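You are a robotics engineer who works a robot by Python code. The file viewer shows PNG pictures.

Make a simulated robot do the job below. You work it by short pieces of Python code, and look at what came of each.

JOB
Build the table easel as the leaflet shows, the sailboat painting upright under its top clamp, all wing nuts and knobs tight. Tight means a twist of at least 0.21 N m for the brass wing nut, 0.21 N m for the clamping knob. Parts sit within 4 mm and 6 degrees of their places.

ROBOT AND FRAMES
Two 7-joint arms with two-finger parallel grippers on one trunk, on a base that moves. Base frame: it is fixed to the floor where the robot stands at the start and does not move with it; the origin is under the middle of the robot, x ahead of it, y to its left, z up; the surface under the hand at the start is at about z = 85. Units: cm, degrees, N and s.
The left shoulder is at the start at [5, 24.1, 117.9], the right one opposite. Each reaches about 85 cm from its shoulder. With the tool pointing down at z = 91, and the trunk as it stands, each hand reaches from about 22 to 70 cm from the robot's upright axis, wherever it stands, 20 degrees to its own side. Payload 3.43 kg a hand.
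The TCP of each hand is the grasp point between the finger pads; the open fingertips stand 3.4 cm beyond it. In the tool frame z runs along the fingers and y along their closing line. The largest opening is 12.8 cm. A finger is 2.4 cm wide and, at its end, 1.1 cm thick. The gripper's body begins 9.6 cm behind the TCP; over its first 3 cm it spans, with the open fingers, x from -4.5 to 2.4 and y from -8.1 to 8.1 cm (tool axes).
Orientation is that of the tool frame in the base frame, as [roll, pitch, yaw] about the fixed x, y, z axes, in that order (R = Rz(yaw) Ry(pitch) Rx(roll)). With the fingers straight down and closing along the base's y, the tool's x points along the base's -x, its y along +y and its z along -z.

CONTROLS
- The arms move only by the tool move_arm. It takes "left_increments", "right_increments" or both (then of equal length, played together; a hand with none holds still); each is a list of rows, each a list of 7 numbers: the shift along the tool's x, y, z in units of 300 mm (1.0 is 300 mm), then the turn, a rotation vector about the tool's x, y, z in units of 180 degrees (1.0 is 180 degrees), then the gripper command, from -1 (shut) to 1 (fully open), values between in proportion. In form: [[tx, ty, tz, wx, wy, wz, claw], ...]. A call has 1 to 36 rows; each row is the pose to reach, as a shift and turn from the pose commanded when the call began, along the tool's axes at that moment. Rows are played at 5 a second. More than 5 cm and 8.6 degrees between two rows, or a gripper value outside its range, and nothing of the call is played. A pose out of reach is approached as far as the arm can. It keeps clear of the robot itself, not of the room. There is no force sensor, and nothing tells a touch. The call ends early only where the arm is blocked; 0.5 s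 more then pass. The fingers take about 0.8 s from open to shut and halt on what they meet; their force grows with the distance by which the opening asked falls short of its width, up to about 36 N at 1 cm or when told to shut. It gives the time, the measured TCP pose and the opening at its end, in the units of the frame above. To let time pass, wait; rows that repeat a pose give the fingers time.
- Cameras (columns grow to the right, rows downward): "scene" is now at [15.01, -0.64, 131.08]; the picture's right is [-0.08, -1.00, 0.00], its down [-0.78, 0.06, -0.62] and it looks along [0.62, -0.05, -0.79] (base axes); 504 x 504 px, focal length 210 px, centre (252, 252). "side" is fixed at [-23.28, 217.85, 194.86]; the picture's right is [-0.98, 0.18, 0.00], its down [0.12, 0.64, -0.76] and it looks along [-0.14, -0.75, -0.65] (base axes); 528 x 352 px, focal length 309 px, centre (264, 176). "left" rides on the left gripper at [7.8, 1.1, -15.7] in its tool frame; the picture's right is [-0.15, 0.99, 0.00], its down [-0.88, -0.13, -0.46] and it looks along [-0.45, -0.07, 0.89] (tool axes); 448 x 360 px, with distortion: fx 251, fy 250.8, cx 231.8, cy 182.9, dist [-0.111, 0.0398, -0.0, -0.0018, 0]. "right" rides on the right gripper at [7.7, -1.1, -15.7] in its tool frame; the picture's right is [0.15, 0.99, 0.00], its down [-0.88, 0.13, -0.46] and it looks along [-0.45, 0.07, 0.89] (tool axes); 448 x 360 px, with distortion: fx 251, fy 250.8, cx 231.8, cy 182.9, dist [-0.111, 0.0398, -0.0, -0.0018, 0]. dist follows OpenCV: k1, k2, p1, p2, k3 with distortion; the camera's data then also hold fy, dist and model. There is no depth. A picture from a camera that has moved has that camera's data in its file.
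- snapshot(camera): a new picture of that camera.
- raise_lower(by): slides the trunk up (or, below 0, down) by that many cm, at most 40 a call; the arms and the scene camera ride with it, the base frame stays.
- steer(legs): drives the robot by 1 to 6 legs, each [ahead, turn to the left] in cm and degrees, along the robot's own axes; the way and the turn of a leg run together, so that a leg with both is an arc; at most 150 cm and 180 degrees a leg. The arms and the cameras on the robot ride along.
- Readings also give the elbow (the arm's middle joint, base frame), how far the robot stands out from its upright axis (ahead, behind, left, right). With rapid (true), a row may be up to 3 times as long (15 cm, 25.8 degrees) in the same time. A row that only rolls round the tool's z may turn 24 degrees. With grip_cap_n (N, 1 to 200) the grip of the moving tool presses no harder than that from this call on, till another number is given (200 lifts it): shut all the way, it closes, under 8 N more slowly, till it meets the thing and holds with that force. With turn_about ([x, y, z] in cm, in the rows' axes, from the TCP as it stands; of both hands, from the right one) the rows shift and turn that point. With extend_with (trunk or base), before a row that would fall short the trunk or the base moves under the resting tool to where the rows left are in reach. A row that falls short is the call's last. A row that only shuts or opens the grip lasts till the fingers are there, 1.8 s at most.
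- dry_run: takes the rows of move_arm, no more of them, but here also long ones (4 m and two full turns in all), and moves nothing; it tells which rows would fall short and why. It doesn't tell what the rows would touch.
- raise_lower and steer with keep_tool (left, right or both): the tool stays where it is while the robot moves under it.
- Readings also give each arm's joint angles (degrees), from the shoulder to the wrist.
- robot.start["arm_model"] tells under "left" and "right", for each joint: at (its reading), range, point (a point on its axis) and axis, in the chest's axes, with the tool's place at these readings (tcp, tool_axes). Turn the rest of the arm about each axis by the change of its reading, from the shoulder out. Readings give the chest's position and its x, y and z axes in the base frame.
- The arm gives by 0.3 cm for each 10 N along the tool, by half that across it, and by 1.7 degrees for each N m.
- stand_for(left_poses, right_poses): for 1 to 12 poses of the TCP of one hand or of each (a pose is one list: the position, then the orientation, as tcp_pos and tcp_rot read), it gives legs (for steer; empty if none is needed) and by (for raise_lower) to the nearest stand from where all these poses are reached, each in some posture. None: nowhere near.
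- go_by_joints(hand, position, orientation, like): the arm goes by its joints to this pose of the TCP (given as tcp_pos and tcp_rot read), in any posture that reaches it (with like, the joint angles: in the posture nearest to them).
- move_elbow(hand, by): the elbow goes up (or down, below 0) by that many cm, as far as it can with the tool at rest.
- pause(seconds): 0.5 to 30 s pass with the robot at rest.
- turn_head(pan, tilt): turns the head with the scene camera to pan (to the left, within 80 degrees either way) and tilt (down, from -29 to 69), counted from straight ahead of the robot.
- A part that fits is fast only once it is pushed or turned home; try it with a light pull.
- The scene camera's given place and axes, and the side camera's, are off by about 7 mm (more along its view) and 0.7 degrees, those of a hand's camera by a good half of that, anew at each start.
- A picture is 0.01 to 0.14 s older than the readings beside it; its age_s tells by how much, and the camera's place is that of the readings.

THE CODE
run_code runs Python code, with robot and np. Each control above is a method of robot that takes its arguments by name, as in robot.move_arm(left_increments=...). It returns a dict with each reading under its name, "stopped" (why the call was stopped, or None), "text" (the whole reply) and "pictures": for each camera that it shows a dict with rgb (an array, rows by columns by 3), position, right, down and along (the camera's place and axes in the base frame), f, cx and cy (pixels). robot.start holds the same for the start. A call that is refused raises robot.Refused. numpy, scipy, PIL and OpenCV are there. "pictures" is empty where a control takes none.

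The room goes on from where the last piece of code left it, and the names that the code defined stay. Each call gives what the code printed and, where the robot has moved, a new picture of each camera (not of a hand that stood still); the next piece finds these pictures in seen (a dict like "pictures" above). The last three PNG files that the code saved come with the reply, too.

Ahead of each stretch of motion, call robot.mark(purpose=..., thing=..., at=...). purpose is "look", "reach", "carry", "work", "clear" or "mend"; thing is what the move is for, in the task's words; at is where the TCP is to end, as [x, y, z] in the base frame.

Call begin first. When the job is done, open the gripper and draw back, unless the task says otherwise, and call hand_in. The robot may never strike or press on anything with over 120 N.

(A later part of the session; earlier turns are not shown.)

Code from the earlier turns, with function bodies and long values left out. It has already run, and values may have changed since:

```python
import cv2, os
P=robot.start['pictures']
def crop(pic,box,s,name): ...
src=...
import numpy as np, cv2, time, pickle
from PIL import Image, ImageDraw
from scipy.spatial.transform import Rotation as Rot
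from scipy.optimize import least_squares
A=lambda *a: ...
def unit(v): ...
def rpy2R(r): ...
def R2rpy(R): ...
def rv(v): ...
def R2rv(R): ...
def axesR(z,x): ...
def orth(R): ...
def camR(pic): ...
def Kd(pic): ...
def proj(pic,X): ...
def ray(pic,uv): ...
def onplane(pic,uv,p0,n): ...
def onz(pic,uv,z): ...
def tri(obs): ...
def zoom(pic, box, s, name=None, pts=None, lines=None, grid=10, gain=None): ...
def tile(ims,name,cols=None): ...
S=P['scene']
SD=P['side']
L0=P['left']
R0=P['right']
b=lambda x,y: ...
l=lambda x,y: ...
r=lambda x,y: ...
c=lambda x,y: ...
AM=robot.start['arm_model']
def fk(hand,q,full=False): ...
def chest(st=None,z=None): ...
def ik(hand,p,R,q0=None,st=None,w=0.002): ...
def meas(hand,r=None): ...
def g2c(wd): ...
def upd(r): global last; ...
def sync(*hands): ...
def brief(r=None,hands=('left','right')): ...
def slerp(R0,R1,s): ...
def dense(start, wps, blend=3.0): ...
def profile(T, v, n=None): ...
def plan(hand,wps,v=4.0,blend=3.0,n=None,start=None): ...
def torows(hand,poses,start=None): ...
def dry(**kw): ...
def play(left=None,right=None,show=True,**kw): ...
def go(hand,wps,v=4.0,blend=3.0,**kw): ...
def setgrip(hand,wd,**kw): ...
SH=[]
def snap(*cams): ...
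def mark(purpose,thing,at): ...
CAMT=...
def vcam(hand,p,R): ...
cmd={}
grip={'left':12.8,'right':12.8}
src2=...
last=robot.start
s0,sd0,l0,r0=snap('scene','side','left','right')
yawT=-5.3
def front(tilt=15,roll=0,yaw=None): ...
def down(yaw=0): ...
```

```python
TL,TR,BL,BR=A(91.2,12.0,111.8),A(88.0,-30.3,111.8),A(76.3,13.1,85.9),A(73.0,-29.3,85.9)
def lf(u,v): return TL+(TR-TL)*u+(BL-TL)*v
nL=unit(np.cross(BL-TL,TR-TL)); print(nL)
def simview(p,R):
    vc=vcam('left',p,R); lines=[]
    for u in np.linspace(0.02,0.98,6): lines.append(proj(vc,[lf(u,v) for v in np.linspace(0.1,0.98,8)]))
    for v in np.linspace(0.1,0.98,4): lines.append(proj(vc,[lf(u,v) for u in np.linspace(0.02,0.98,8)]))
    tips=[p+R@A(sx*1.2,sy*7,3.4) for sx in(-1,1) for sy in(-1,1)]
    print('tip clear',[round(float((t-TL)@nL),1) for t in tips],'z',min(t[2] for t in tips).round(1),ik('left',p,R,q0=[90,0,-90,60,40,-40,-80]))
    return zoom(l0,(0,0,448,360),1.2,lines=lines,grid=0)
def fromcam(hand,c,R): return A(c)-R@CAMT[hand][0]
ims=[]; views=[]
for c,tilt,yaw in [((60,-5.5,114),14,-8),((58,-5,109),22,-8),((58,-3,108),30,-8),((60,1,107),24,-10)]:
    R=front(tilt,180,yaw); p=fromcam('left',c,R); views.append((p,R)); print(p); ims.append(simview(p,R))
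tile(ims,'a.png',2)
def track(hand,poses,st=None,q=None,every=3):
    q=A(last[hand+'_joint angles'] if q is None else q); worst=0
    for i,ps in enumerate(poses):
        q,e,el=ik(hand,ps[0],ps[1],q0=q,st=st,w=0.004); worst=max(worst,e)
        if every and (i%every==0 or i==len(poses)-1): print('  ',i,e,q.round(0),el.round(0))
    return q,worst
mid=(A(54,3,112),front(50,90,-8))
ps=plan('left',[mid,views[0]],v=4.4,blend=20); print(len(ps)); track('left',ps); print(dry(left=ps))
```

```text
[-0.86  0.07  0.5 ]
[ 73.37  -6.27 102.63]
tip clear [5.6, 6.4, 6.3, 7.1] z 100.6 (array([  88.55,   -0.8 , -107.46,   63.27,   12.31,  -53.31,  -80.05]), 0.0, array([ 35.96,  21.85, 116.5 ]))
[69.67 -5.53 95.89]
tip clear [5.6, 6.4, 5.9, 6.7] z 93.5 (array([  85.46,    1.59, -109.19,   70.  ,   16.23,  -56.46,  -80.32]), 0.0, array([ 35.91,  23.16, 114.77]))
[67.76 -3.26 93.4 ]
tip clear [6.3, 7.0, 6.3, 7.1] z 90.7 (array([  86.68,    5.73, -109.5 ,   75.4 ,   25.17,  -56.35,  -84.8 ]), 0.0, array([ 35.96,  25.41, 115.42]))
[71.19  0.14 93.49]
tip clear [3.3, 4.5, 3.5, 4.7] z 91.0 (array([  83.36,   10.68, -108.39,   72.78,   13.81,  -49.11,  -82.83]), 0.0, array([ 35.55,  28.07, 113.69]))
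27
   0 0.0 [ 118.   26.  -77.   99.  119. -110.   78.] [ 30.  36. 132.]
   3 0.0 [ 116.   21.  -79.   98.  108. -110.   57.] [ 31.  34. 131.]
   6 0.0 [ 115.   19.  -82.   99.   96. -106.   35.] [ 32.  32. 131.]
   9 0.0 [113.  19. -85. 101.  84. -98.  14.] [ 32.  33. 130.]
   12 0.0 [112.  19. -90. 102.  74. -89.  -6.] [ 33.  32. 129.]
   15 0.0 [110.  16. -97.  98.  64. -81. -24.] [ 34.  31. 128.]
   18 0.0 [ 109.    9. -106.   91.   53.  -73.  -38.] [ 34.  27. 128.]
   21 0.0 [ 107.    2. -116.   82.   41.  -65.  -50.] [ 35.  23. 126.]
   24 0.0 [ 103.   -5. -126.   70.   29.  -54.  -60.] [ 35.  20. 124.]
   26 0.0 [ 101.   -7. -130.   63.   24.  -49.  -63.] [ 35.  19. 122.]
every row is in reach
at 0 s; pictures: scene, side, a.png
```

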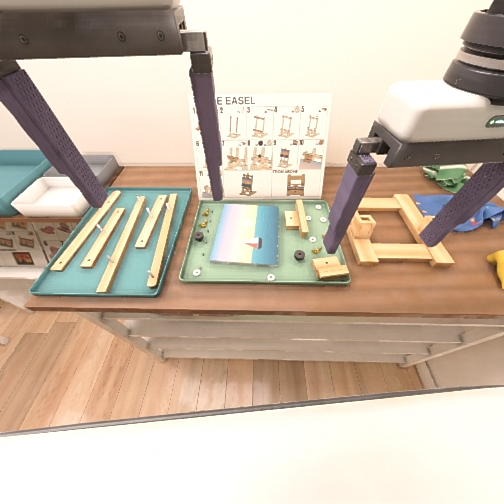

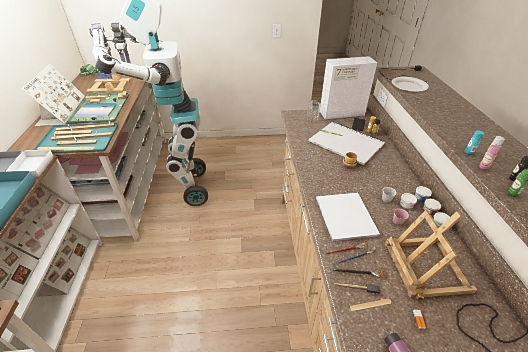

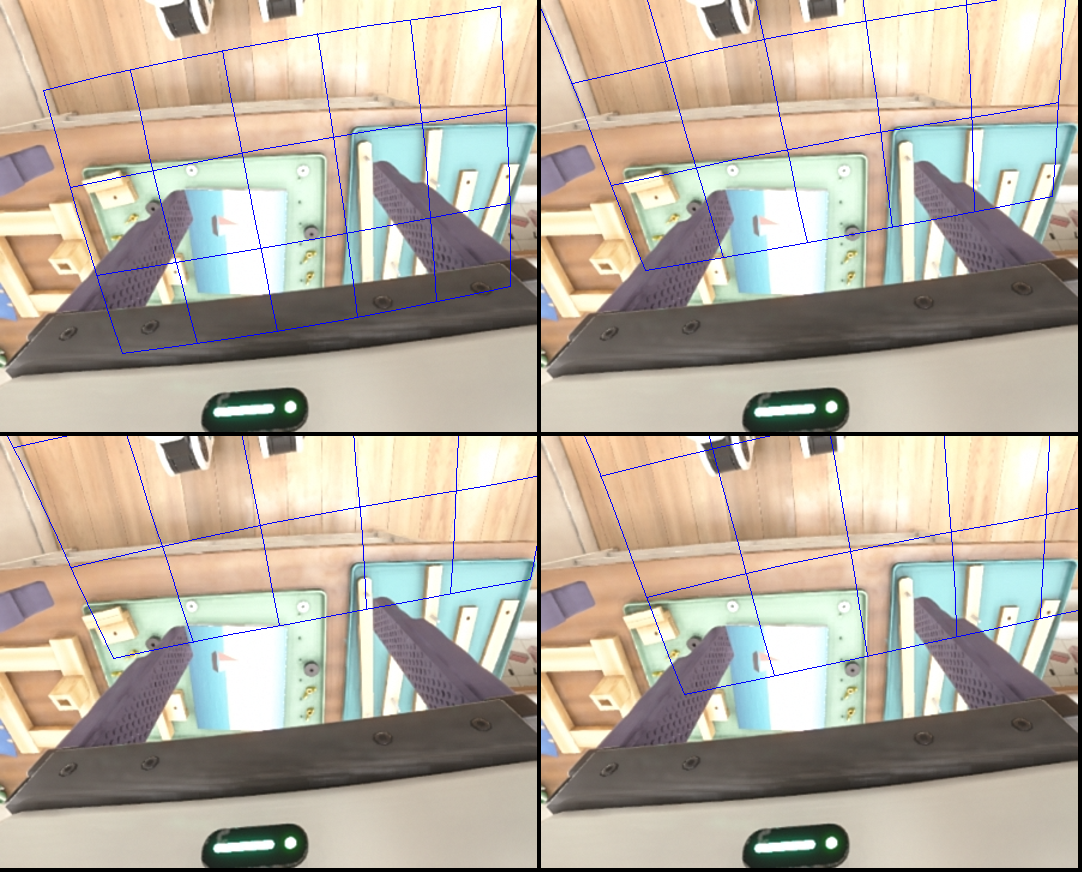

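```python
mark('look','leaflet',views[0][0])
m1=(A(56,2,108),front(52,95,-8))
go('left',[m1],v=4.4)
l1,s1=snap('left','scene')
go('left',[views[0]],v=4.4)
l2=snap('left')
zoom(l1,(0,0,448,300),2.6,'a.png',grid=20)
zoom(l2,(0,0,448,280),3,'b.png',grid=0)
```

```text
t 3.6 stopped None base [-0.0, -0.28, 0.1] chest z 117.7
  left [ 55.87   1.87 108.09] [142.2, -3.1, 78.3] w 12.8 q [110.0, 19.8, -97.4, 98.9, 71.9, -74.9, -19.4] err(tool) [-0.15 -0.02 -0.14] [ 0.11  0.17 -0.18]
shots [('left', 4), ('scene', 5)]
t 6.8 stopped None base [-0.0, -0.28, 0.1] chest z 118.07
  left [ 73.41  -6.47 102.53] [-179.6, -76.2, -8.3] w 12.8 q [96.9, -5.4, -123.6, 62.7, 20.3, -50.5, -67.3] err(tool) [-0.08  0.19  0.09] [0.11 0.2  0.07]
shots [('left', 6)]
at 7 s; pictures: scene, left, side, a.png, b.png
```

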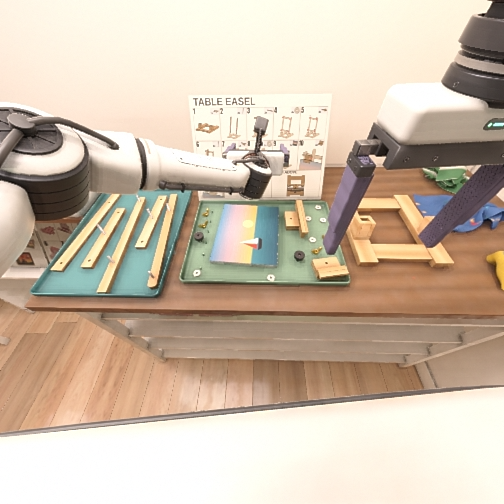

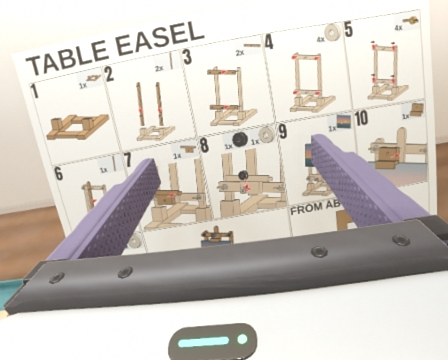

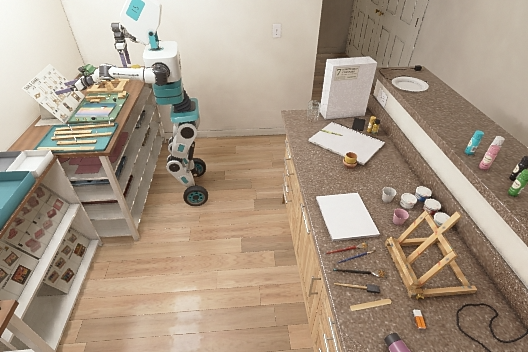

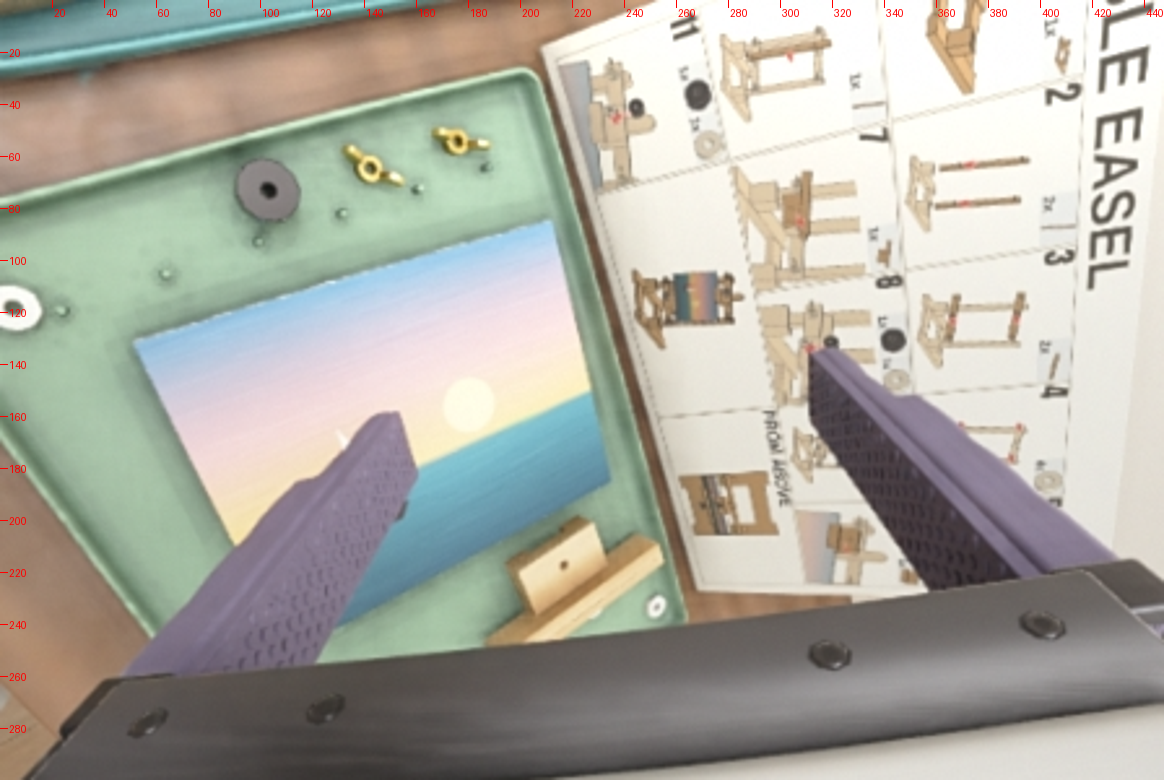

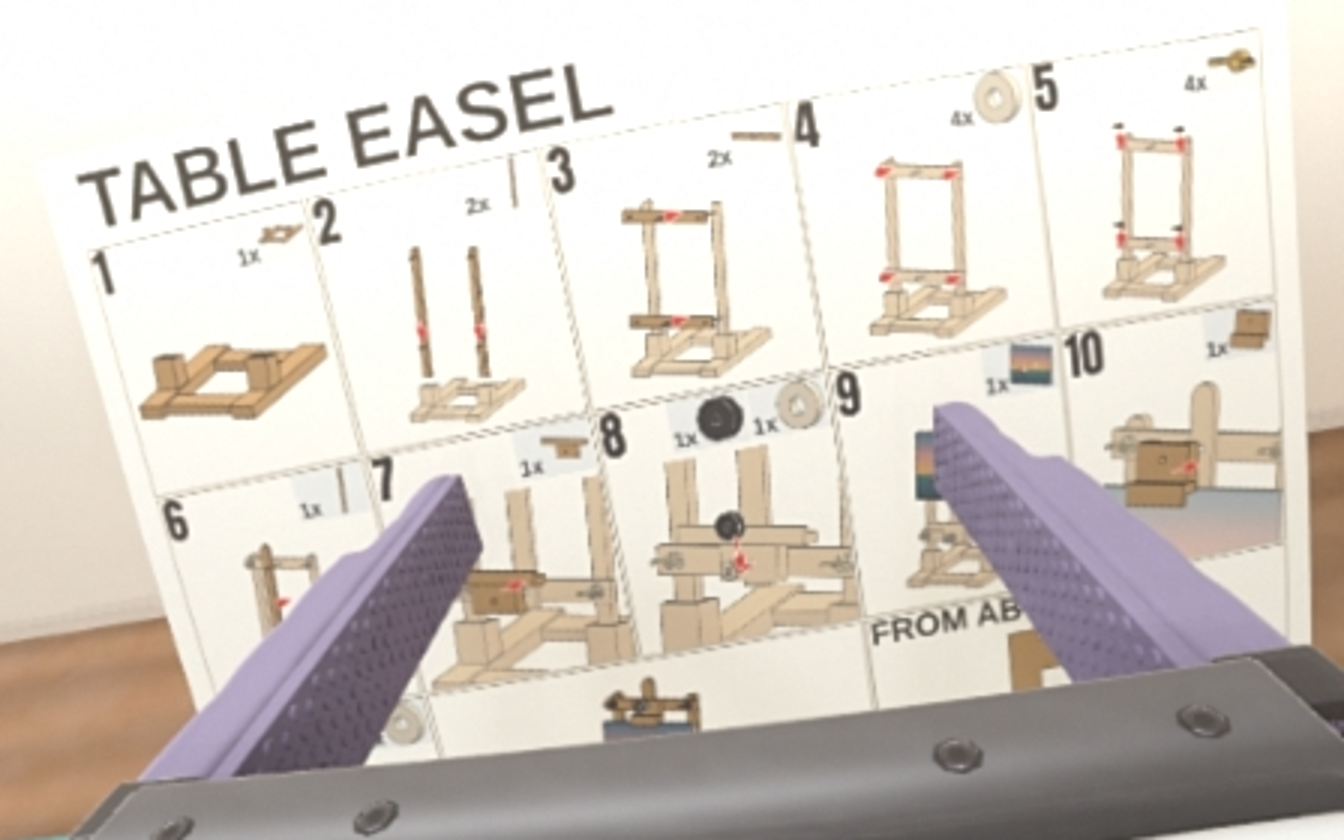

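```python
R=front(26,180,-8); p=fromcam('left',(58,-4.5,109.5),R)
mark('look','leaflet',p)
go('left',[(p,R)],v=3)
l3=snap('left')
def rect(pic,u0,u1,v0,v1,W):
    H=int(W*(v1-v0)*30/((u1-u0)*42.4))
    U,V=np.meshgrid(np.linspace(u0,u1,W),np.linspace(v0,v1,H))
    X=TL+U.reshape(-1,1)*(TR-TL)+V.reshape(-1,1)*(BL-TL)
    uv=(proj(pic,X)-0.5).astype(np.float32).reshape(H,W,2)
    return Image.fromarray(cv2.remap(pic['rgb'],uv[...,0],uv[...,1],cv2.INTER_LANCZOS4))
rect(l3,-0.02,0.62,0.35,1.03,1400).save('a.png')
rect(l3,0.4,1.04,0.35,1.03,1400).save('b.png')
rect(l2,0,1.02,0.05,0.45,1800).save('c.png')
```

```text
t 8.3 stopped None base [-0.0, -0.28, 0.1] chest z 118.07
  left [68.94 -5.09 95.44] [179.3, -64.1, -7.4] w 12.8 q [95.6, -1.5, -123.1, 72.3, 28.7, -52.1, -71.4] err(tool) [-0.05  0.16  0.27] [-0.16  0.1  -0.26]
shots [('left', 7)]
at 8 s; pictures: scene, left, side, a.png, b.png, c.png
```

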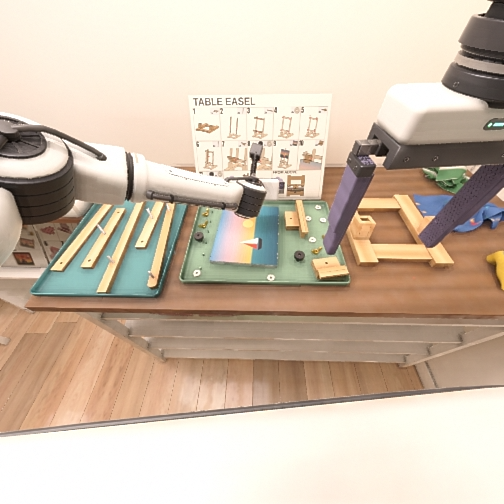

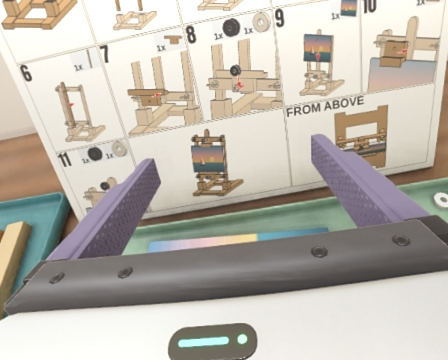

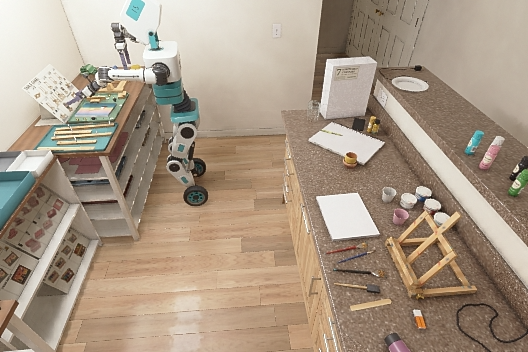

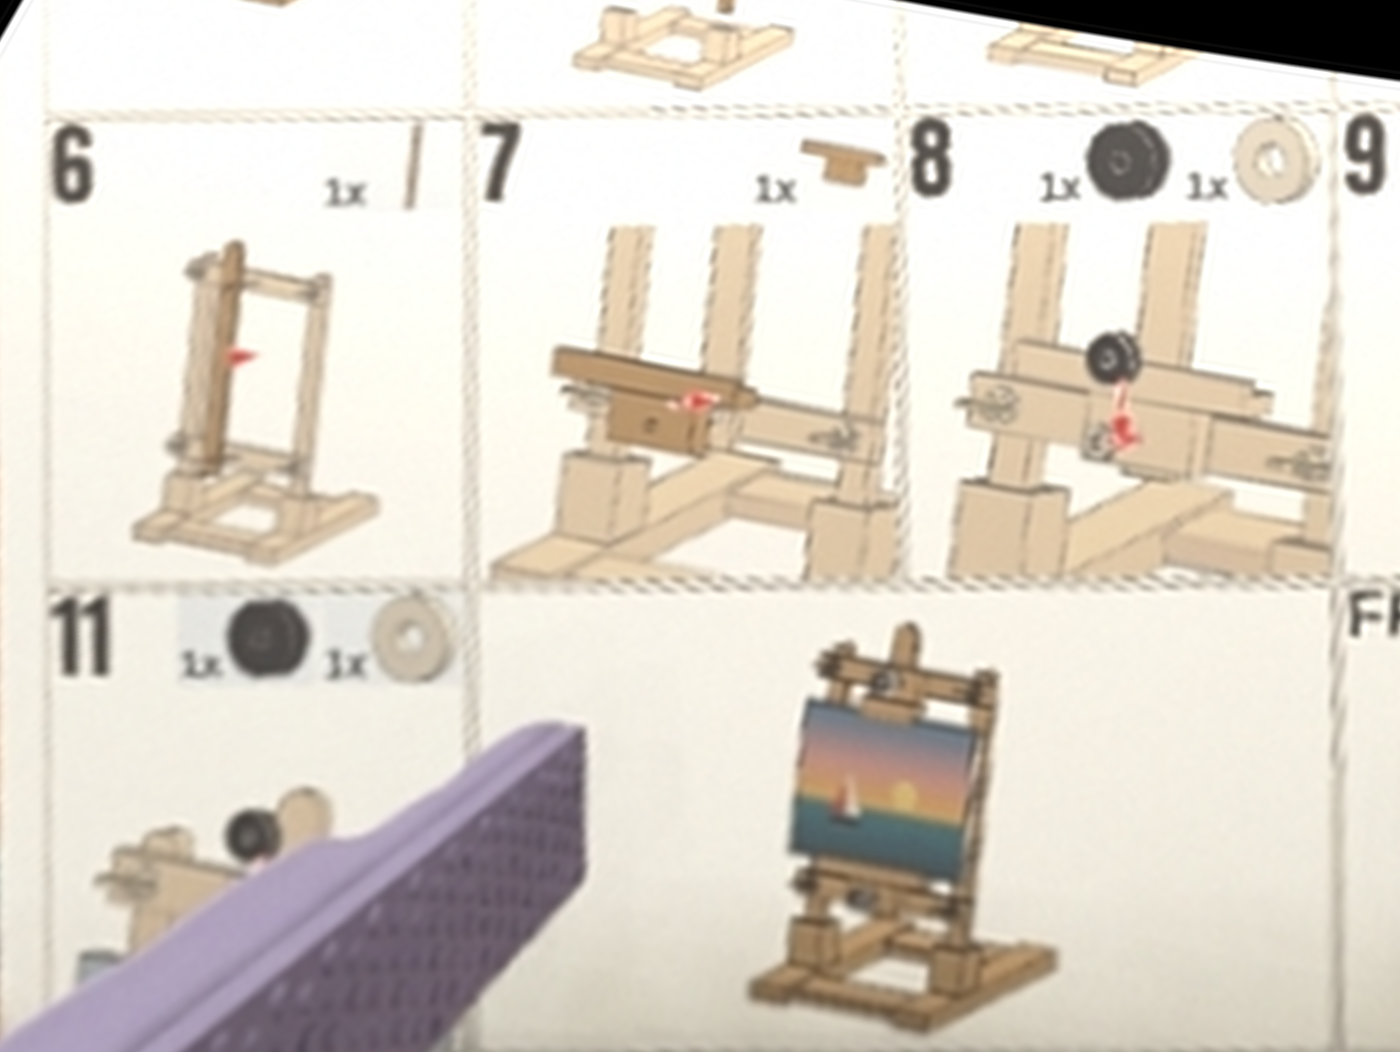

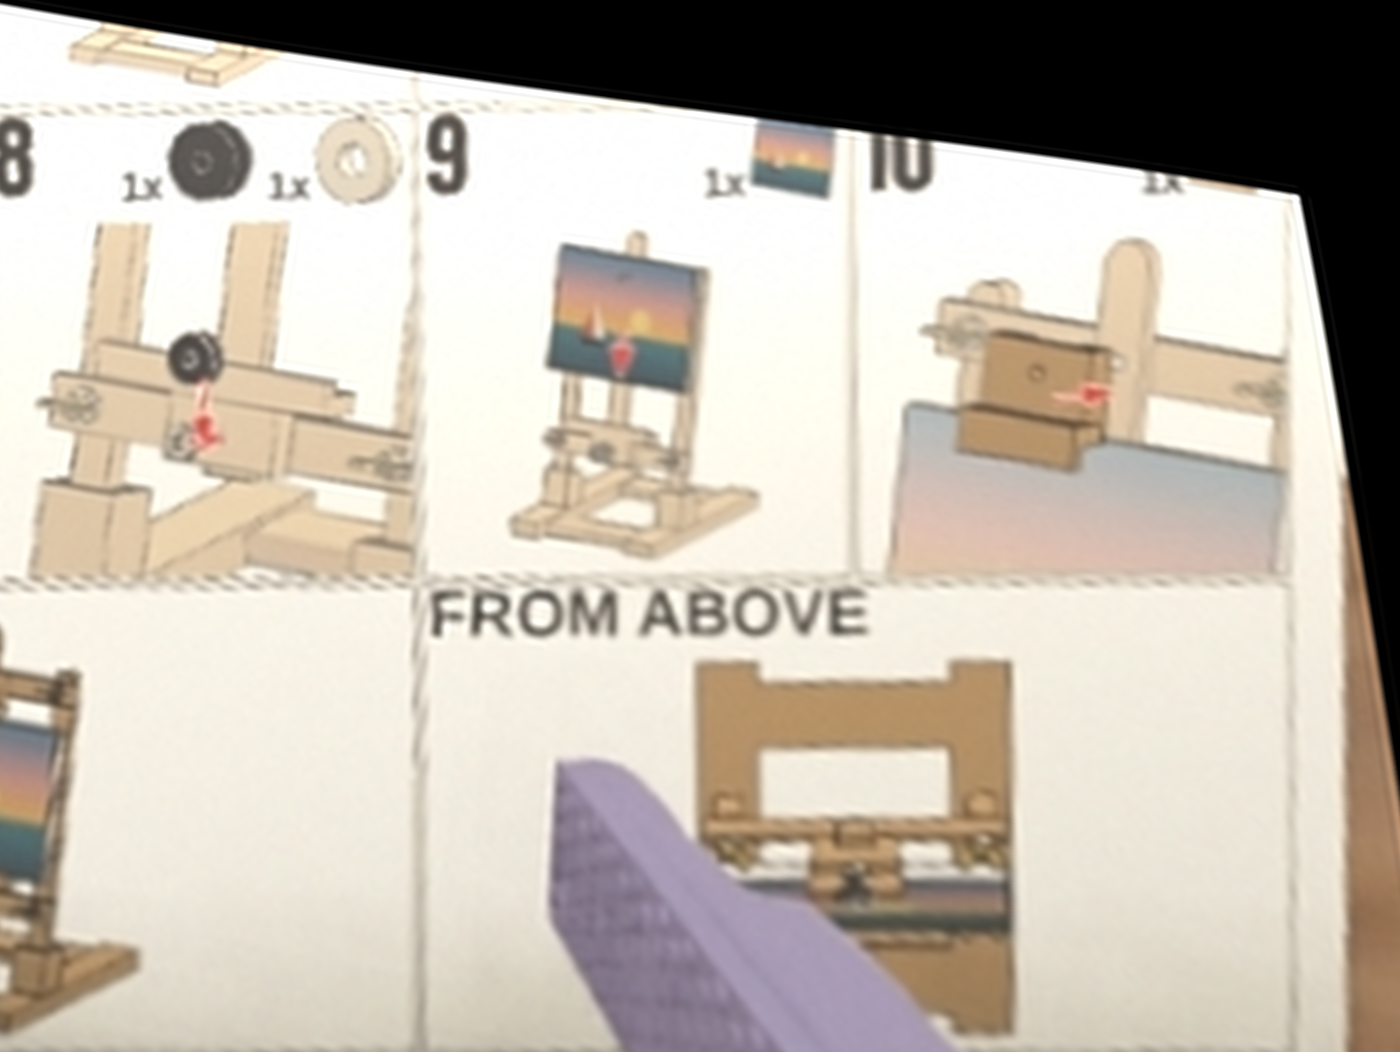

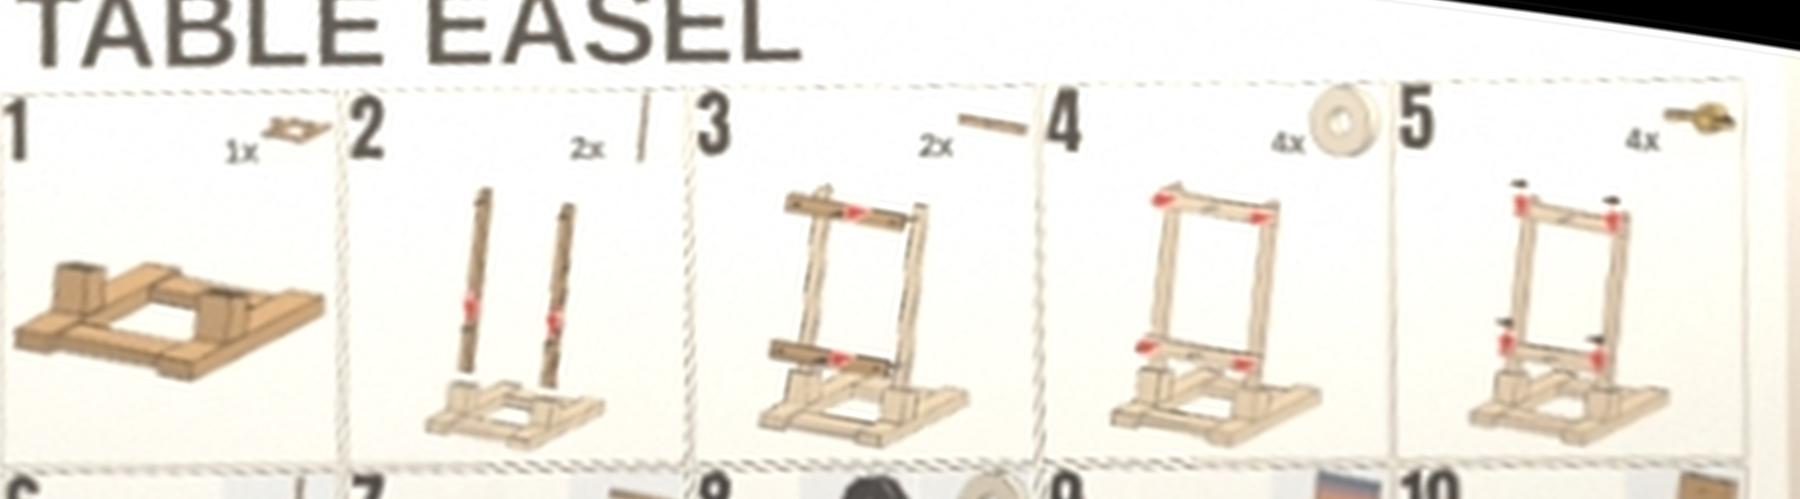

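```python
for pic in SH:
    h=pic['cam']
    if h in('left','right'):
        rd=pic['read']; p,R=meas(h,rd)
        pf,Rf=fk(h,rd[h+'_joint angles']); c=A(rd['chest position']); Rc=orth(np.array(rd['chest axes']).T)
        print(pic['id'],h,R.T@(pic['position']-p),R2rv(CAMT[h][1].T@R.T@camR(pic)),'fk-read',Rc@pf+c-p,R2rv(R.T@Rc@Rf),c,pic['age_s'])
    else: print(pic['id'],h,pic['position'],pic['along'])
print(last['text'])
a,b_=snap('left','left')
print(a['position'],b_['position'],l3['position'],seen['left']['position'],np.abs(a['rgb'].astype(int)-b_['rgb']).mean(),np.abs(a['rgb'].astype(int)-l3['rgb']).mean())
print(os.listdir('pics'))
```

```text
0 scene [ 15.01  -0.64 131.08] [ 0.62 -0.05 -0.79]
1 side [-23.28 217.85 194.86] [-0.14 -0.75 -0.65]
2 left [  7.63   1.13 -15.72] [ 0.06  0.05 -0.22] fk-read [ 0.02  0.   -0.03] [ 0.14 -0.06 -0.07] [  0.02   0.07 117.88] 0.042
3 right [  7.84  -1.06 -15.73] [ 0.23 -0.16  0.11] fk-read [0.05 0.03 0.06] [0.01 0.03 0.08] [  0.02   0.07 117.88] 0.046
4 left [  7.88   1.24 -15.58] [ 0.    0.29 -0.13] fk-read [ 0.04  0.02 -0.08] [-0.06 -0.17 -0.01] [ -0.01   0.02 117.7 ] 0.028
5 scene [ 15.01  -0.64 130.96] [ 0.62 -0.05 -0.79]
6 left [  7.77   0.94 -15.67] [ 0.16  0.23 -0.09] fk-read [-0.1   0.01 -0.03] [-0.04  0.01 -0.01] [ -0.07  -0.02 118.07] 0.025
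7 left [  7.75   1.08 -15.8 ] [ 0.1   0.13 -0.1 ] fk-read [-0.26 -0.08  0.04] [-0.07 -0.04 -0.04] [ -0.07  -0.03 118.07] 0.037
clock: 8.3
left_tcp_pos: [68.94, -5.09, 95.44]
left_tcp_rot: [179.3, -64.1, -7.4]
left_gripper_width: 12.8
left_joint angles: [95.6, -1.5, -123.1, 72.3, 28.7, -52.1, -71.4]
left_elbow: [36.0, 21.46, 119.95]
right_tcp_pos: [31.91, -19.23, 112.22]
right_tcp_rot: [179.9, 0.0, 179.9]
right_gripper_width: 12.78
right_joint angles: [99.9, 47.7, -62.8, 122.9, -63.7, 114.1, -97.3]
right_elbow: [26.59, -45.81, 122.67]
left joints allow a turn about the tool's z of: [120.0, -280.0]
trunk travel left (down, up): [-35.0, 5.1]
robot x, y, heading: [-0.0, -0.28, 0.1]
stands out: [73.3, 28.0, 30.0, 52.7]
chest position: [-0.07, -0.03, 118.07]
chest axes: [[1.0, 0.0, 0.0], [0.0, 1.0, 0.0], [0.0, 0.0, 1.0]]
head pan, tilt: [-4.6, 51.8]
shots [('left', 8), ('left', 9)]
[ 58.08  -4.57 109.32] [ 58.08  -4.57 109.32] [ 58.08  -4.57 109.32] [ 58.08  -4.57 109.32] 5.412330522486773 13.80823826058201
['001_scene.png', '020_scene.png', '001_right.png', '005_right.png', '011_side.png', '011_right.json', '000_scene.png', '003_side.png', '017_scene.json', '000_left.json', '014_scene.json', '016_left.json', '011_scene.png', '006_scene.png', '001_right.json', '000_left.png', '002_scene.png', '008_left.png', '011_scene.json', '020_scene.json', '017_side.png', '005_right.json', '021_left.json', '017_left.json', '000_scene.json', '020_side.png', '020_left.png', '011_right.png', '020_side.json', '004_left.json', '004_left.png', '013_left.json', '011_left.png', '001_side.png', '001_side.json', '003_side.json', '013_left.png', '008_left.json', '014_scene.png', '009_right.json', '000_right.png', '011_left.json', '017_scene.png', '020_left.json', '017_left.png', '020_right.json', '001_left.png',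 '007_side.json', '007_side.png', '006_scene.json', '009_right.png', '001_left.json', '022_left.json', '017_right.json', '019_left.json', '017_side.json', '019_left.png', '011_side.json', '002_scene.json', '000_side.json', '022_left.png', '016_left.png', '021_left.png', '020_right.png', '001_scene.json', '000_right.json', '000_side.png', '017_right.png']
at 8 s; pictures: none, as the robot has not moved
```

```python
def snapN(cam,n=4):
    pic=snap(cam); acc=[pic['rgb'].astype(np.float32)]
    for i in range(n-1): acc.append(robot.snapshot(camera=cam)['pictures'][cam]['rgb'].astype(np.float32))
    pic['one']=pic['rgb']; pic['rgb']=np.clip(np.mean(acc,0)+0.5,0,255).astype(np.uint8)
    pickle.dump(pic,open('sh_%03d.pkl'%pic['id'],'wb'))
    return pic
l3=snapN('left',5); s2=snapN('scene',6); r1=snapN('right',5)
def warp(pic,O,U,V,W,H):
    I,J=np.meshgrid(np.arange(W),np.arange(H)); X=O+I.reshape(-1,1)*U+J.reshape(-1,1)*V
    uv=(proj(pic,X)-0.5).astype(np.float32).reshape(H,W,2)
    return cv2.remap(pic['rgb'],uv[...,0],uv[...,1],cv2.INTER_CUBIC),uv+0.5
def fingermask(hand):
    m=np.zeros((360,448),np.uint8)
    if hand=='left':
        cv2.fillPoly(m,[np.array([(0,300),(20,268),(42,258),(105,180),(145,153),(158,154),(165,182),(126,250),(362,220),(307,162),(307,131),(322,130),(355,146),(430,210),(448,210),(448,360),(0,360)])],1)
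    return m
FM=fingermask('left')
W,H=636,450; U=(TR-TL)/W; V=(BL-TL)/H
Wp={}
for nm,pic in dict(l1=l1,l2=l2,l3=l3,s=s1).items():
    im,uv=warp(pic,TL,U,V,W,H)
    ok=(uv[...,0]>3)&(uv[...,0]<pic['rgb'].shape[1]-3)&(uv[...,1]>3)&(uv[...,1]<pic['rgb'].shape[0]-3)
    if nm!='s': ok&=cv2.remap(FM,uv[...,0],uv[...,1],cv2.INTER_NEAREST)==0
    im=im.copy(); im[~ok]=0; Wp[nm]=(im,ok,pic)
tile([Image.fromarray(v[0]) for v in Wp.values()],'a.png',2)
tile([zoom(l0,(60,125,280,255),5,grid=10)],'b.png')
tile([zoom(l1,(0,10,280,250),4.5,grid=10)],'c.png')
```

```text
shots [('left', 10)]
shots [('scene', 11)]
shots [('right', 12)]
at 8 s; pictures: a.png, b.png, c.png
```

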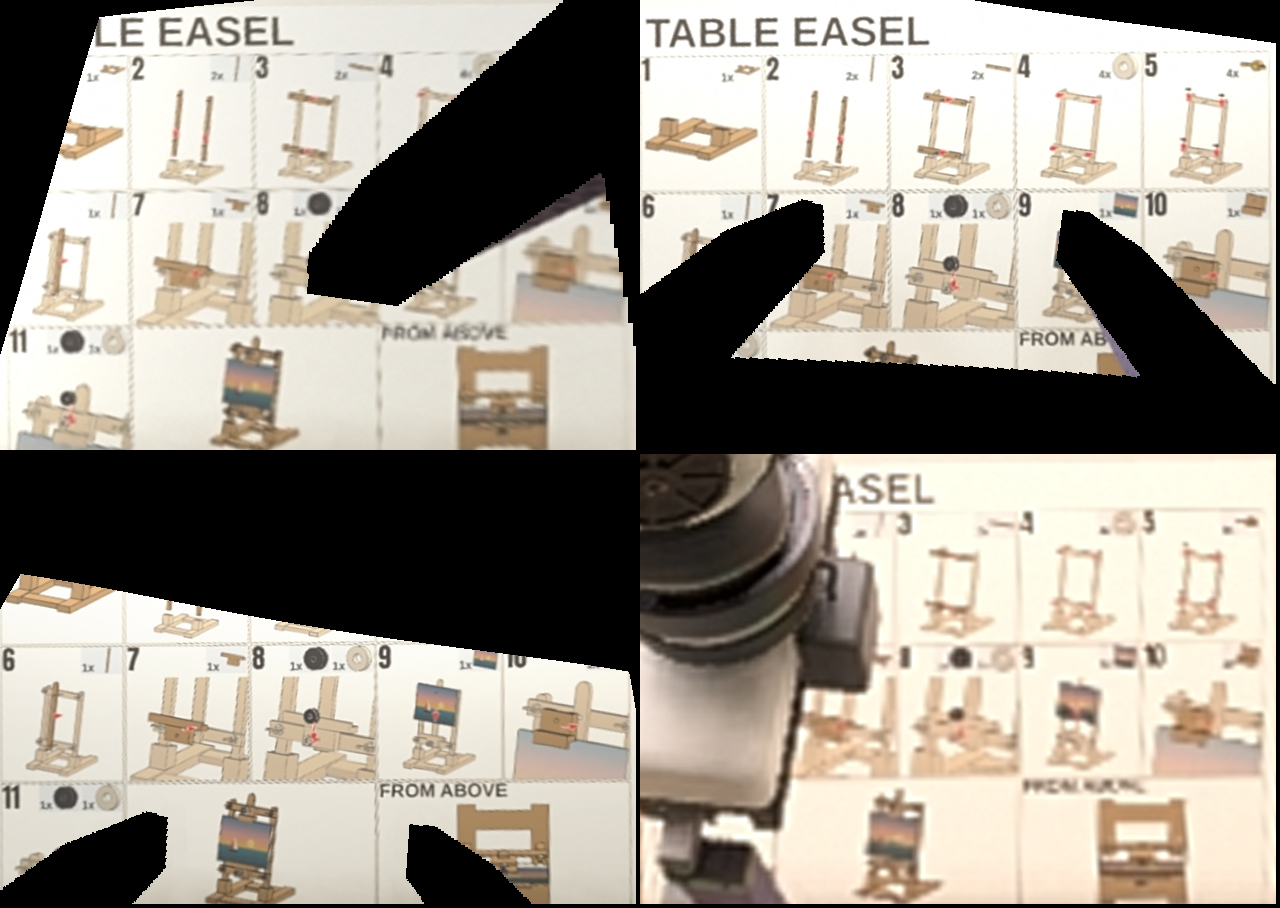

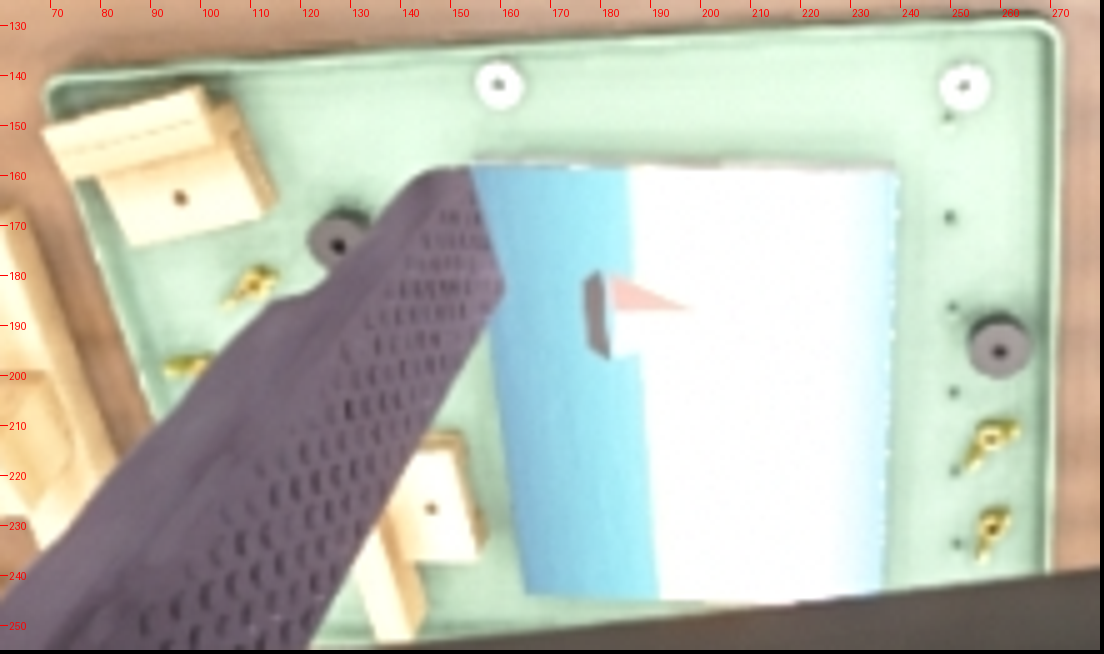

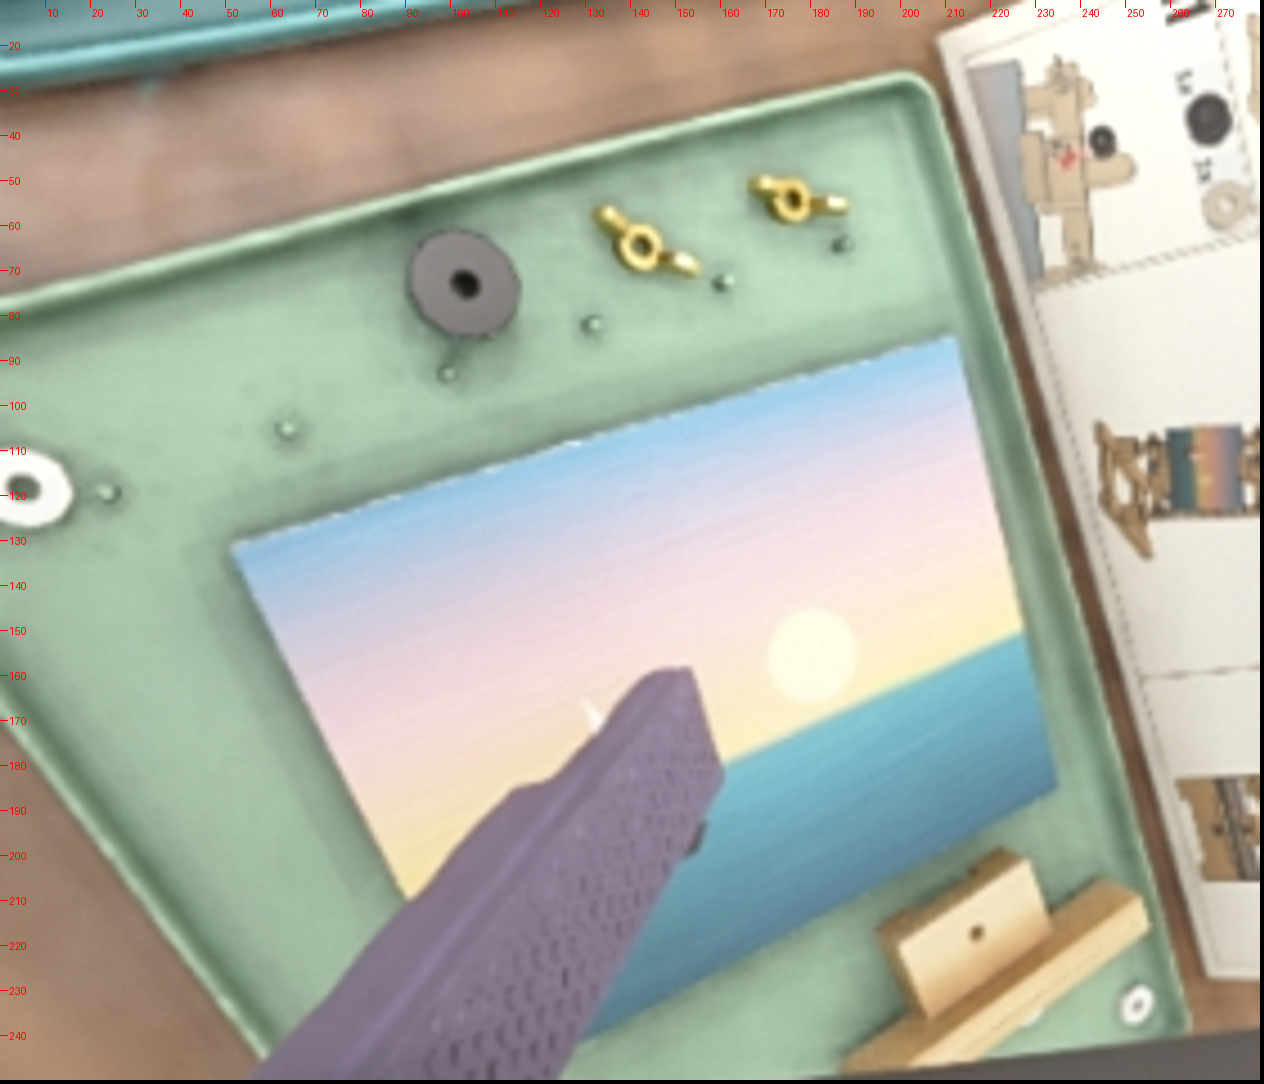

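```python
src3=r'''
def gray(pic): return cv2.cvtColor(pic['rgb'],cv2.COLOR_RGB2GRAY).astype(np.float32)
def blob(pic,uv,r=3,dark=True,ch=None,it=4):
    g=gray(pic) if ch is None else ch(pic['rgb'].astype(np.float32)); u,v=uv
    for k in range(it):
        t=np.linspace(-r,r,int(8*r)+1); X,Y=np.meshgrid(u+t,v+t)
        w=cv2.remap(g,(X-0.5).astype(np.float32),(Y-0.5).astype(np.float32),cv2.INTER_CUBIC,borderMode=cv2.BORDER_REPLICATE)
        if dark: w=-w
        d=np.hypot(X-u,Y-v); m=d<=r; bg=np.median(w[(d>r*0.8)&m]); pk=w[m].max()
        w=np.clip(w-(bg+0.4*(pk-bg)),0,None)*m
        u,v=(w*X).sum()/w.sum(),(w*Y).sum()/w.sum()
    return A(u,v)
def rawpose(pic):
    r=pic['raw']; return A(r['position']),orth(np.column_stack([r['right'],r['down'],r['along']]))
def applycal(pic,c,e=None):
    p,R=rawpose(pic); c=A(c)+(0 if e is None else A(e))
    p=p+R@c[:3]; R=R@rv(c[3:])
    o=dict(pic); o.update(position=p,right=R[:,0],down=R[:,1],along=R[:,2]); return o
def recal(pic):
    o=applycal(pic,CAL[pic['cam']],EPS.get(pic['id']))
    for k in('position','right','down','along'): pic[k]=o[k]
def BA(obs,sp=0.03,sr=0.05,extra=None,verbose=True,scene_sp=0.05):
    names=[n for n in obs if len(obs[n])>=2]; ids=sorted({o[0] for n in names for o in obs[n]})
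    cams=['left','right','scene','side']
    X0=np.array([tri([(SH[o[0]],o[1]) for o in obs[n]])[0] for n in names])
    x0=np.r_[np.concatenate([CAL[c] for c in cams]),np.zeros(6*len(ids)),X0.ravel()]
    by={i:[(k,o) for k,n in enumerate(names) for o in obs[n] if o[0]==i] for i in ids}
    ki={i:[k for k,o in by[i]] for i in ids}; uv={i:np.array([o[1] for k,o in by[i]]) for i in ids}
    sg={i:np.array([o[2] if len(o)>2 else 0.3 for k,o in by[i]])[:,None] for i in ids}
    n0=24+6*len(ids)
    def f(x,parts=False):
        X=x[n0:].reshape(-1,3); res=[]; pr={}
        for j,i in enumerate(ids):
            c=cams.index(SH[i]['cam']); e=x[24+6*j:30+6*j]
            d=proj(applycal(SH[i],x[6*c:6*c+6],e),X[ki[i]])-uv[i]; pr[i]=d
            res.append((d/sg[i]).ravel()); res.append(np.r_[e[:3]/(sp if c<2 else scene_sp),e[3:]/sr])
        for c in range(4): res.append(x[6*c:6*c+6]/(A(.25,.25,.3,.3,.3,.3) if c<2 else A(.5,.5,.8,.5,.5,.5)))
        if extra: res.append(extra(dict(zip(names,X)),{c:x[6*k:6*k+6] for k,c in enumerate(cams)}))
        return pr if parts else np.concatenate(res)
    s=least_squares(f,x0,loss='soft_l1',f_scale=2.0)
    cov=np.linalg.pinv(s.jac.T@s.jac); sd=np.sqrt(np.diag(cov)); x=s.x
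    pr=f(x,True)
    if verbose:
        for k,c in enumerate(cams[:3]): print(c,x[6*k:6*k+6].round(2),'+-',sd[6*k:6*k+6].round(2))
        for j,i in enumerate(ids):
            d=np.linalg.norm(pr[i],axis=1); w=int(d.argmax())
            print(' ',i,SH[i]['cam'],len(d),'rms',np.sqrt((d**2).mean()).round(2),'worst',names[ki[i][w]],d[w].round(1),'eps',x[24+6*j:30+6*j].round(2))
    return {c:x[6*k:6*k+6] for k,c in enumerate(cams)},{i:x[24+6*j:30+6*j] for j,i in enumerate(ids)},dict(zip(names,x[n0:].reshape(-1,3)))
'''
open('lib3.py','w').write(src3); exec(src3)
CAL={c:np.zeros(6) for c in('left','right','scene','side')}; EPS={}
OB={}
def add(name,pic,uv,sg=0.3): 
    OB.setdefault(name,[]); OB[name]=[o for o in OB[name] if o[0]!=pic['id']]+[(pic['id'],A(uv),sg)]
# leaflet matches in the rectified pictures
Wp['s']=(warp(s2,TL,U,V,W,H)[0],np.ones((H,W),bool),s2); Wp['s'][1][270:,:400]=False; Wp['s'][1][170:,230:340]=False
G={k:cv2.GaussianBlur(cv2.cvtColor(v[0],cv2.COLOR_RGB2GRAY).astype(np.float32),(0,0),1.5) for k,v in Wp.items()}
feats=[(60,32),(130,30),(190,30),(250,30),(70,140),(140,70),(190,110),(190,165),(265,70),(312,105),(310,165),(388,70),(438,105),(435,165),(515,70),(565,105),(565,165),(610,70),(60,280),(140,205),(180,275),(262,205),(315,207),(310,265),(390,205),(432,255),(560,270),(520,205),(70,342),(250,380),(255,425),(420,336),(470,335),(500,370),(40,215)]
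for k,(x,y) in enumerate(feats):
    hw=17; refs=[n for n in('l2','l3','l1') if y-hw>=0 and Wp[n][1][y-hw:y+hw+1,x-hw:x+hw+1].all()]
    if not refs: continue
    T=G[refs[0]][y-hw:y+hw+1,x-hw:x+hw+1]
    for n in Wp:
        y0,x0=max(0,y-hw-16),max(0,x-hw-16)
        m=cv2.matchTemplate(G[n][y0:y+hw+17,x0:x+hw+17],T,cv2.TM_CCOEFF_NORMED); _,mx,_,(i,j)=cv2.minMaxLoc(m)
        if mx<(0.8 if n=='s' else 0.88) or not(0<i<m.shape[1]-1 and 0<j<m.shape[0]-1): continue
        xx,yy=x0+i+hw,y0+j+hw
        if not Wp[n][1][yy-hw:yy+hw+1,xx-hw:xx+hw+1].all(): continue
        dx=0.5*(m[j,i-1]-m[j,i+1])/(m[j,i-1]-2*m[j,i]+m[j,i+1]); dy=0.5*(m[j-1,i]-m[j+1,i])/(m[j-1,i]-2*m[j,i]+m[j+1,i])
        if n==refs[0]: dx=dy=0
        add('lf%d'%k,Wp[n][2],proj(Wp[n][2],TL+(xx+dx)*U+(yy+dy)*V),0.2)
print({n:sum(o[0]==Wp[n][2]['id'] for v in OB.values() if len(v)>1 for o in v) for n in Wp})
b=lambda x,y:(170+x/6,185+y/6); r=lambda x,y:(x/3,100+y/3)
for nm,lst in dict(k1=[(l0,(259.9,195.2),3),(l1,(103.4,73.1),5.5),(s2,b(171,298),2)],nA=[(l0,(258.2,212.6),1.8),(l1,(142.9,64.5),3.2)],nB=[(l0,(258.4,230.6),1.8),(l1,(176.3,54.3),3.2)],
   w1=[(l0,(252.8,142.1),3),(s2,b(160,525),2.2),(r1,r(1117,291),3)],w2=[(l0,(159.6,141.8),3),(s2,b(605,553),2.2),(r1,r(857,210),3)],
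   k2=[(l0,(127.6,173.8),3),(s2,b(779,413),2),(r1,r(713,283),3.5)],ch=[(l0,(96,164.5),3),(s2,b(940,466),2.5),(r1,r(615,221),4)],
   lh=[(l0,(146.3,226.7),3),(l1,(217.1,217.2),4),(s2,b(727,198),2.5)],w3=[(s2,b(857,326),2.2),(r1,r(615,342),3)],w4=[(s2,b(919,207),2),(r1,r(530,421),2.5)],w6=[(s2,b(890,131),2),(l1,(252.6,233.3),2.5)]).items():
    for pic,uv,rr in lst:
        u2=blob(pic,uv,rr); 
        if np.linalg.norm(u2-A(uv))>0.6: print(nm,pic['id'],A(uv),u2)
        add(nm,pic,u2,0.3)
add('w1',l1,(5.2,118.5),0.6)
add('pNL',l0,(239.6,159.2),0.6); add('pNL',l1,(51,131.2),0.6); add('pFR',l0,(165.2,244),0.6); add('pFR',l1,(235.1,185),0.6)
for k,(a,c_) in enumerate(zip([(249.6,148.4),(250,168.2),(250.4,186.2),(250.8,203.3),(251.1,218.8),(251.4,233.5)],[(23.8,119.6),(64,105.5),(99.6,93),(131.6,82),(160.6,72.6),(187,64.3)])):
    add('bump%d'%k,l0,a,0.6); add('bump%d'%k,l1,c_,0.6)
for sp,sr in((0.002,0.004),(0.05,0.1)):
    cal,eps,PT=BA(OB,sp,sr)
for n in PT:
    if not n.startswith('lf'): print(n,PT[n])
```

```text
{'l1': 20, 'l2': 26, 'l3': 16, 's': 26}
k1 11 [198.5  234.67] [198.27 235.26]
w4 11 [323.17 219.5 ] [324.8 216.8]
w6 11 [318.33 206.83] [319.33 203.61]
left [-0.08  0.21 -0.33  0.13 -0.37 -0.03] +- [0.06 0.05 0.04 0.08 0.08 0.05]
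right [ 0.37  0.15  0.17 -0.41  0.05 -0.48] +- [0.22 0.2  0.23 0.25 0.23 0.17]
scene [-0.08  0.19 -0.79 -0.14 -0.48  0.01] +- [0.17 0.24 0.16 0.2  0.13 0.07]
  2 left 16 rms 0.12 worst k1 0.3 eps [ 0. -0.  0.  0.  0. -0.]
  4 left 34 rms 0.16 worst w6 0.7 eps [-0.  0. -0. -0. -0.  0.]
  6 left 26 rms 0.11 worst lf26 0.5 eps [ 0.  0.  0. -0. -0.  0.]
  10 left 16 rms 0.1 worst lf33 0.2 eps [-0. -0. -0.  0.  0. -0.]
  11 scene 35 rms 0.67 worst w6 3.6 eps [-0.  0. -0. -0. -0.  0.]
  12 right 6 rms 0.25 worst w4 0.5 eps [ 0.  0.  0. -0.  0. -0.]
left [ 0.09  0.14 -0.22  0.02 -0.51  0.03] +- [0.1  0.09 0.15 0.13 0.13 0.17]
right [ 0.37  0.14  0.22 -0.39  0.03 -0.34] +- [0.24 0.21 0.25 0.26 0.24 0.22]
scene [-0.05  0.12 -0.65 -0.16 -0.48  0.17] +- [0.21 0.26 0.21 0.22 0.19 0.19]
  2 left 16 rms 0.11 worst lh 0.2 eps [-0.01  0.    0.01  0.   -0.03 -0.  ]
  4 left 34 rms 0.15 worst w6 0.7 eps [-0.01  0.01 -0.04 -0.01 -0.04 -0.  ]
  6 left 26 rms 0.06 worst lf26 0.2 eps [ 0.04  0.    0.05 -0.02 -0.03  0.06]
  10 left 16 rms 0.08 worst lf33 0.2 eps [-0.01 -0.   -0.02  0.03  0.05 -0.05]
  11 scene 35 rms 0.64 worst w6 3.4 eps [-0.    0.   -0.   -0.01 -0.02  0.01]
  12 right 6 rms 0.25 worst w4 0.5 eps [ 0.01  0.01  0.01 -0.04  0.   -0.03]
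k1 [56.17 11.87 87.72]
nA [61.59 11.03 86.38]
nB [66.72 10.57 86.48]
w1 [44.66 11.77 85.93]
w2 [41.76 -7.11 85.69]
k2 [ 47.15 -15.31  87.54]
ch [ 44.08 -21.75  87.08]
lh [ 60.98 -15.64  87.45]
w3 [ 53.85 -20.86  85.42]
w4 [ 60.23 -25.99  87.39]
w6 [ 67.17 -26.38  85.93]
pNL [47.67  8.61 86.57]
pFR [ 66.91 -12.64  87.25]
bump0 [46.04 10.93 85.44]
bump1 [50.52 10.48 85.39]
bump2 [55.01 10.04 85.17]
bump3 [59.42  9.62 85.27]
bump4 [63.93  9.16 85.06]
bump5 [68.46  8.71 84.98]
at 8 s; pictures: none, as the robot has not moved
```

```python
add('w4',s2,b(919,207),0.5); add('w6',s2,b(890,131),0.5)
CAL,EPS,PT=BA(OB,0.02,0.04)
for p_ in SH: recal(p_)
s0=SH[0]
tile([zoom(s0,(40,180,190,300),8,grid=10)],'a.png')
tile([zoom(l0,(280,95,448,250),7,grid=10)],'b.png')
tile([zoom(s2,(340,185,465,275),8,grid=10),zoom(r1,(0,120,170,255),6,grid=10)],'c.png',1)
```

```text
left [ 0.01  0.19 -0.28  0.11 -0.46  0.01] +- [0.09 0.06 0.08 0.09 0.11 0.11]
right [ 0.33  0.24  0.35 -0.25  0.14 -0.29] +- [0.22 0.2  0.25 0.24 0.23 0.17]
scene [-0.06  0.18 -0.68 -0.13 -0.49  0.07] +- [0.19 0.25 0.18 0.21 0.15 0.12]
  2 left 16 rms 0.09 worst k1 0.2 eps [ 0. -0.  0.  0.  0. -0.]
  4 left 34 rms 0.1 worst lf33 0.3 eps [-0.    0.   -0.01 -0.01 -0.01  0.01]
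  6 left 26 rms 0.08 worst lf26 0.3 eps [ 0.01  0.    0.02 -0.01 -0.01  0.02]
  10 left 16 rms 0.09 worst lf33 0.2 eps [-0.   -0.   -0.01  0.02  0.01 -0.03]
  11 scene 35 rms 0.14 worst w6 0.4 eps [-0.  0. -0. -0. -0.  0.]
  12 right 6 rms 0.09 worst w1 0.2 eps [ 0.  0.  0. -0.  0. -0.]
at 8 s; pictures: a.png, b.png, c.png
```

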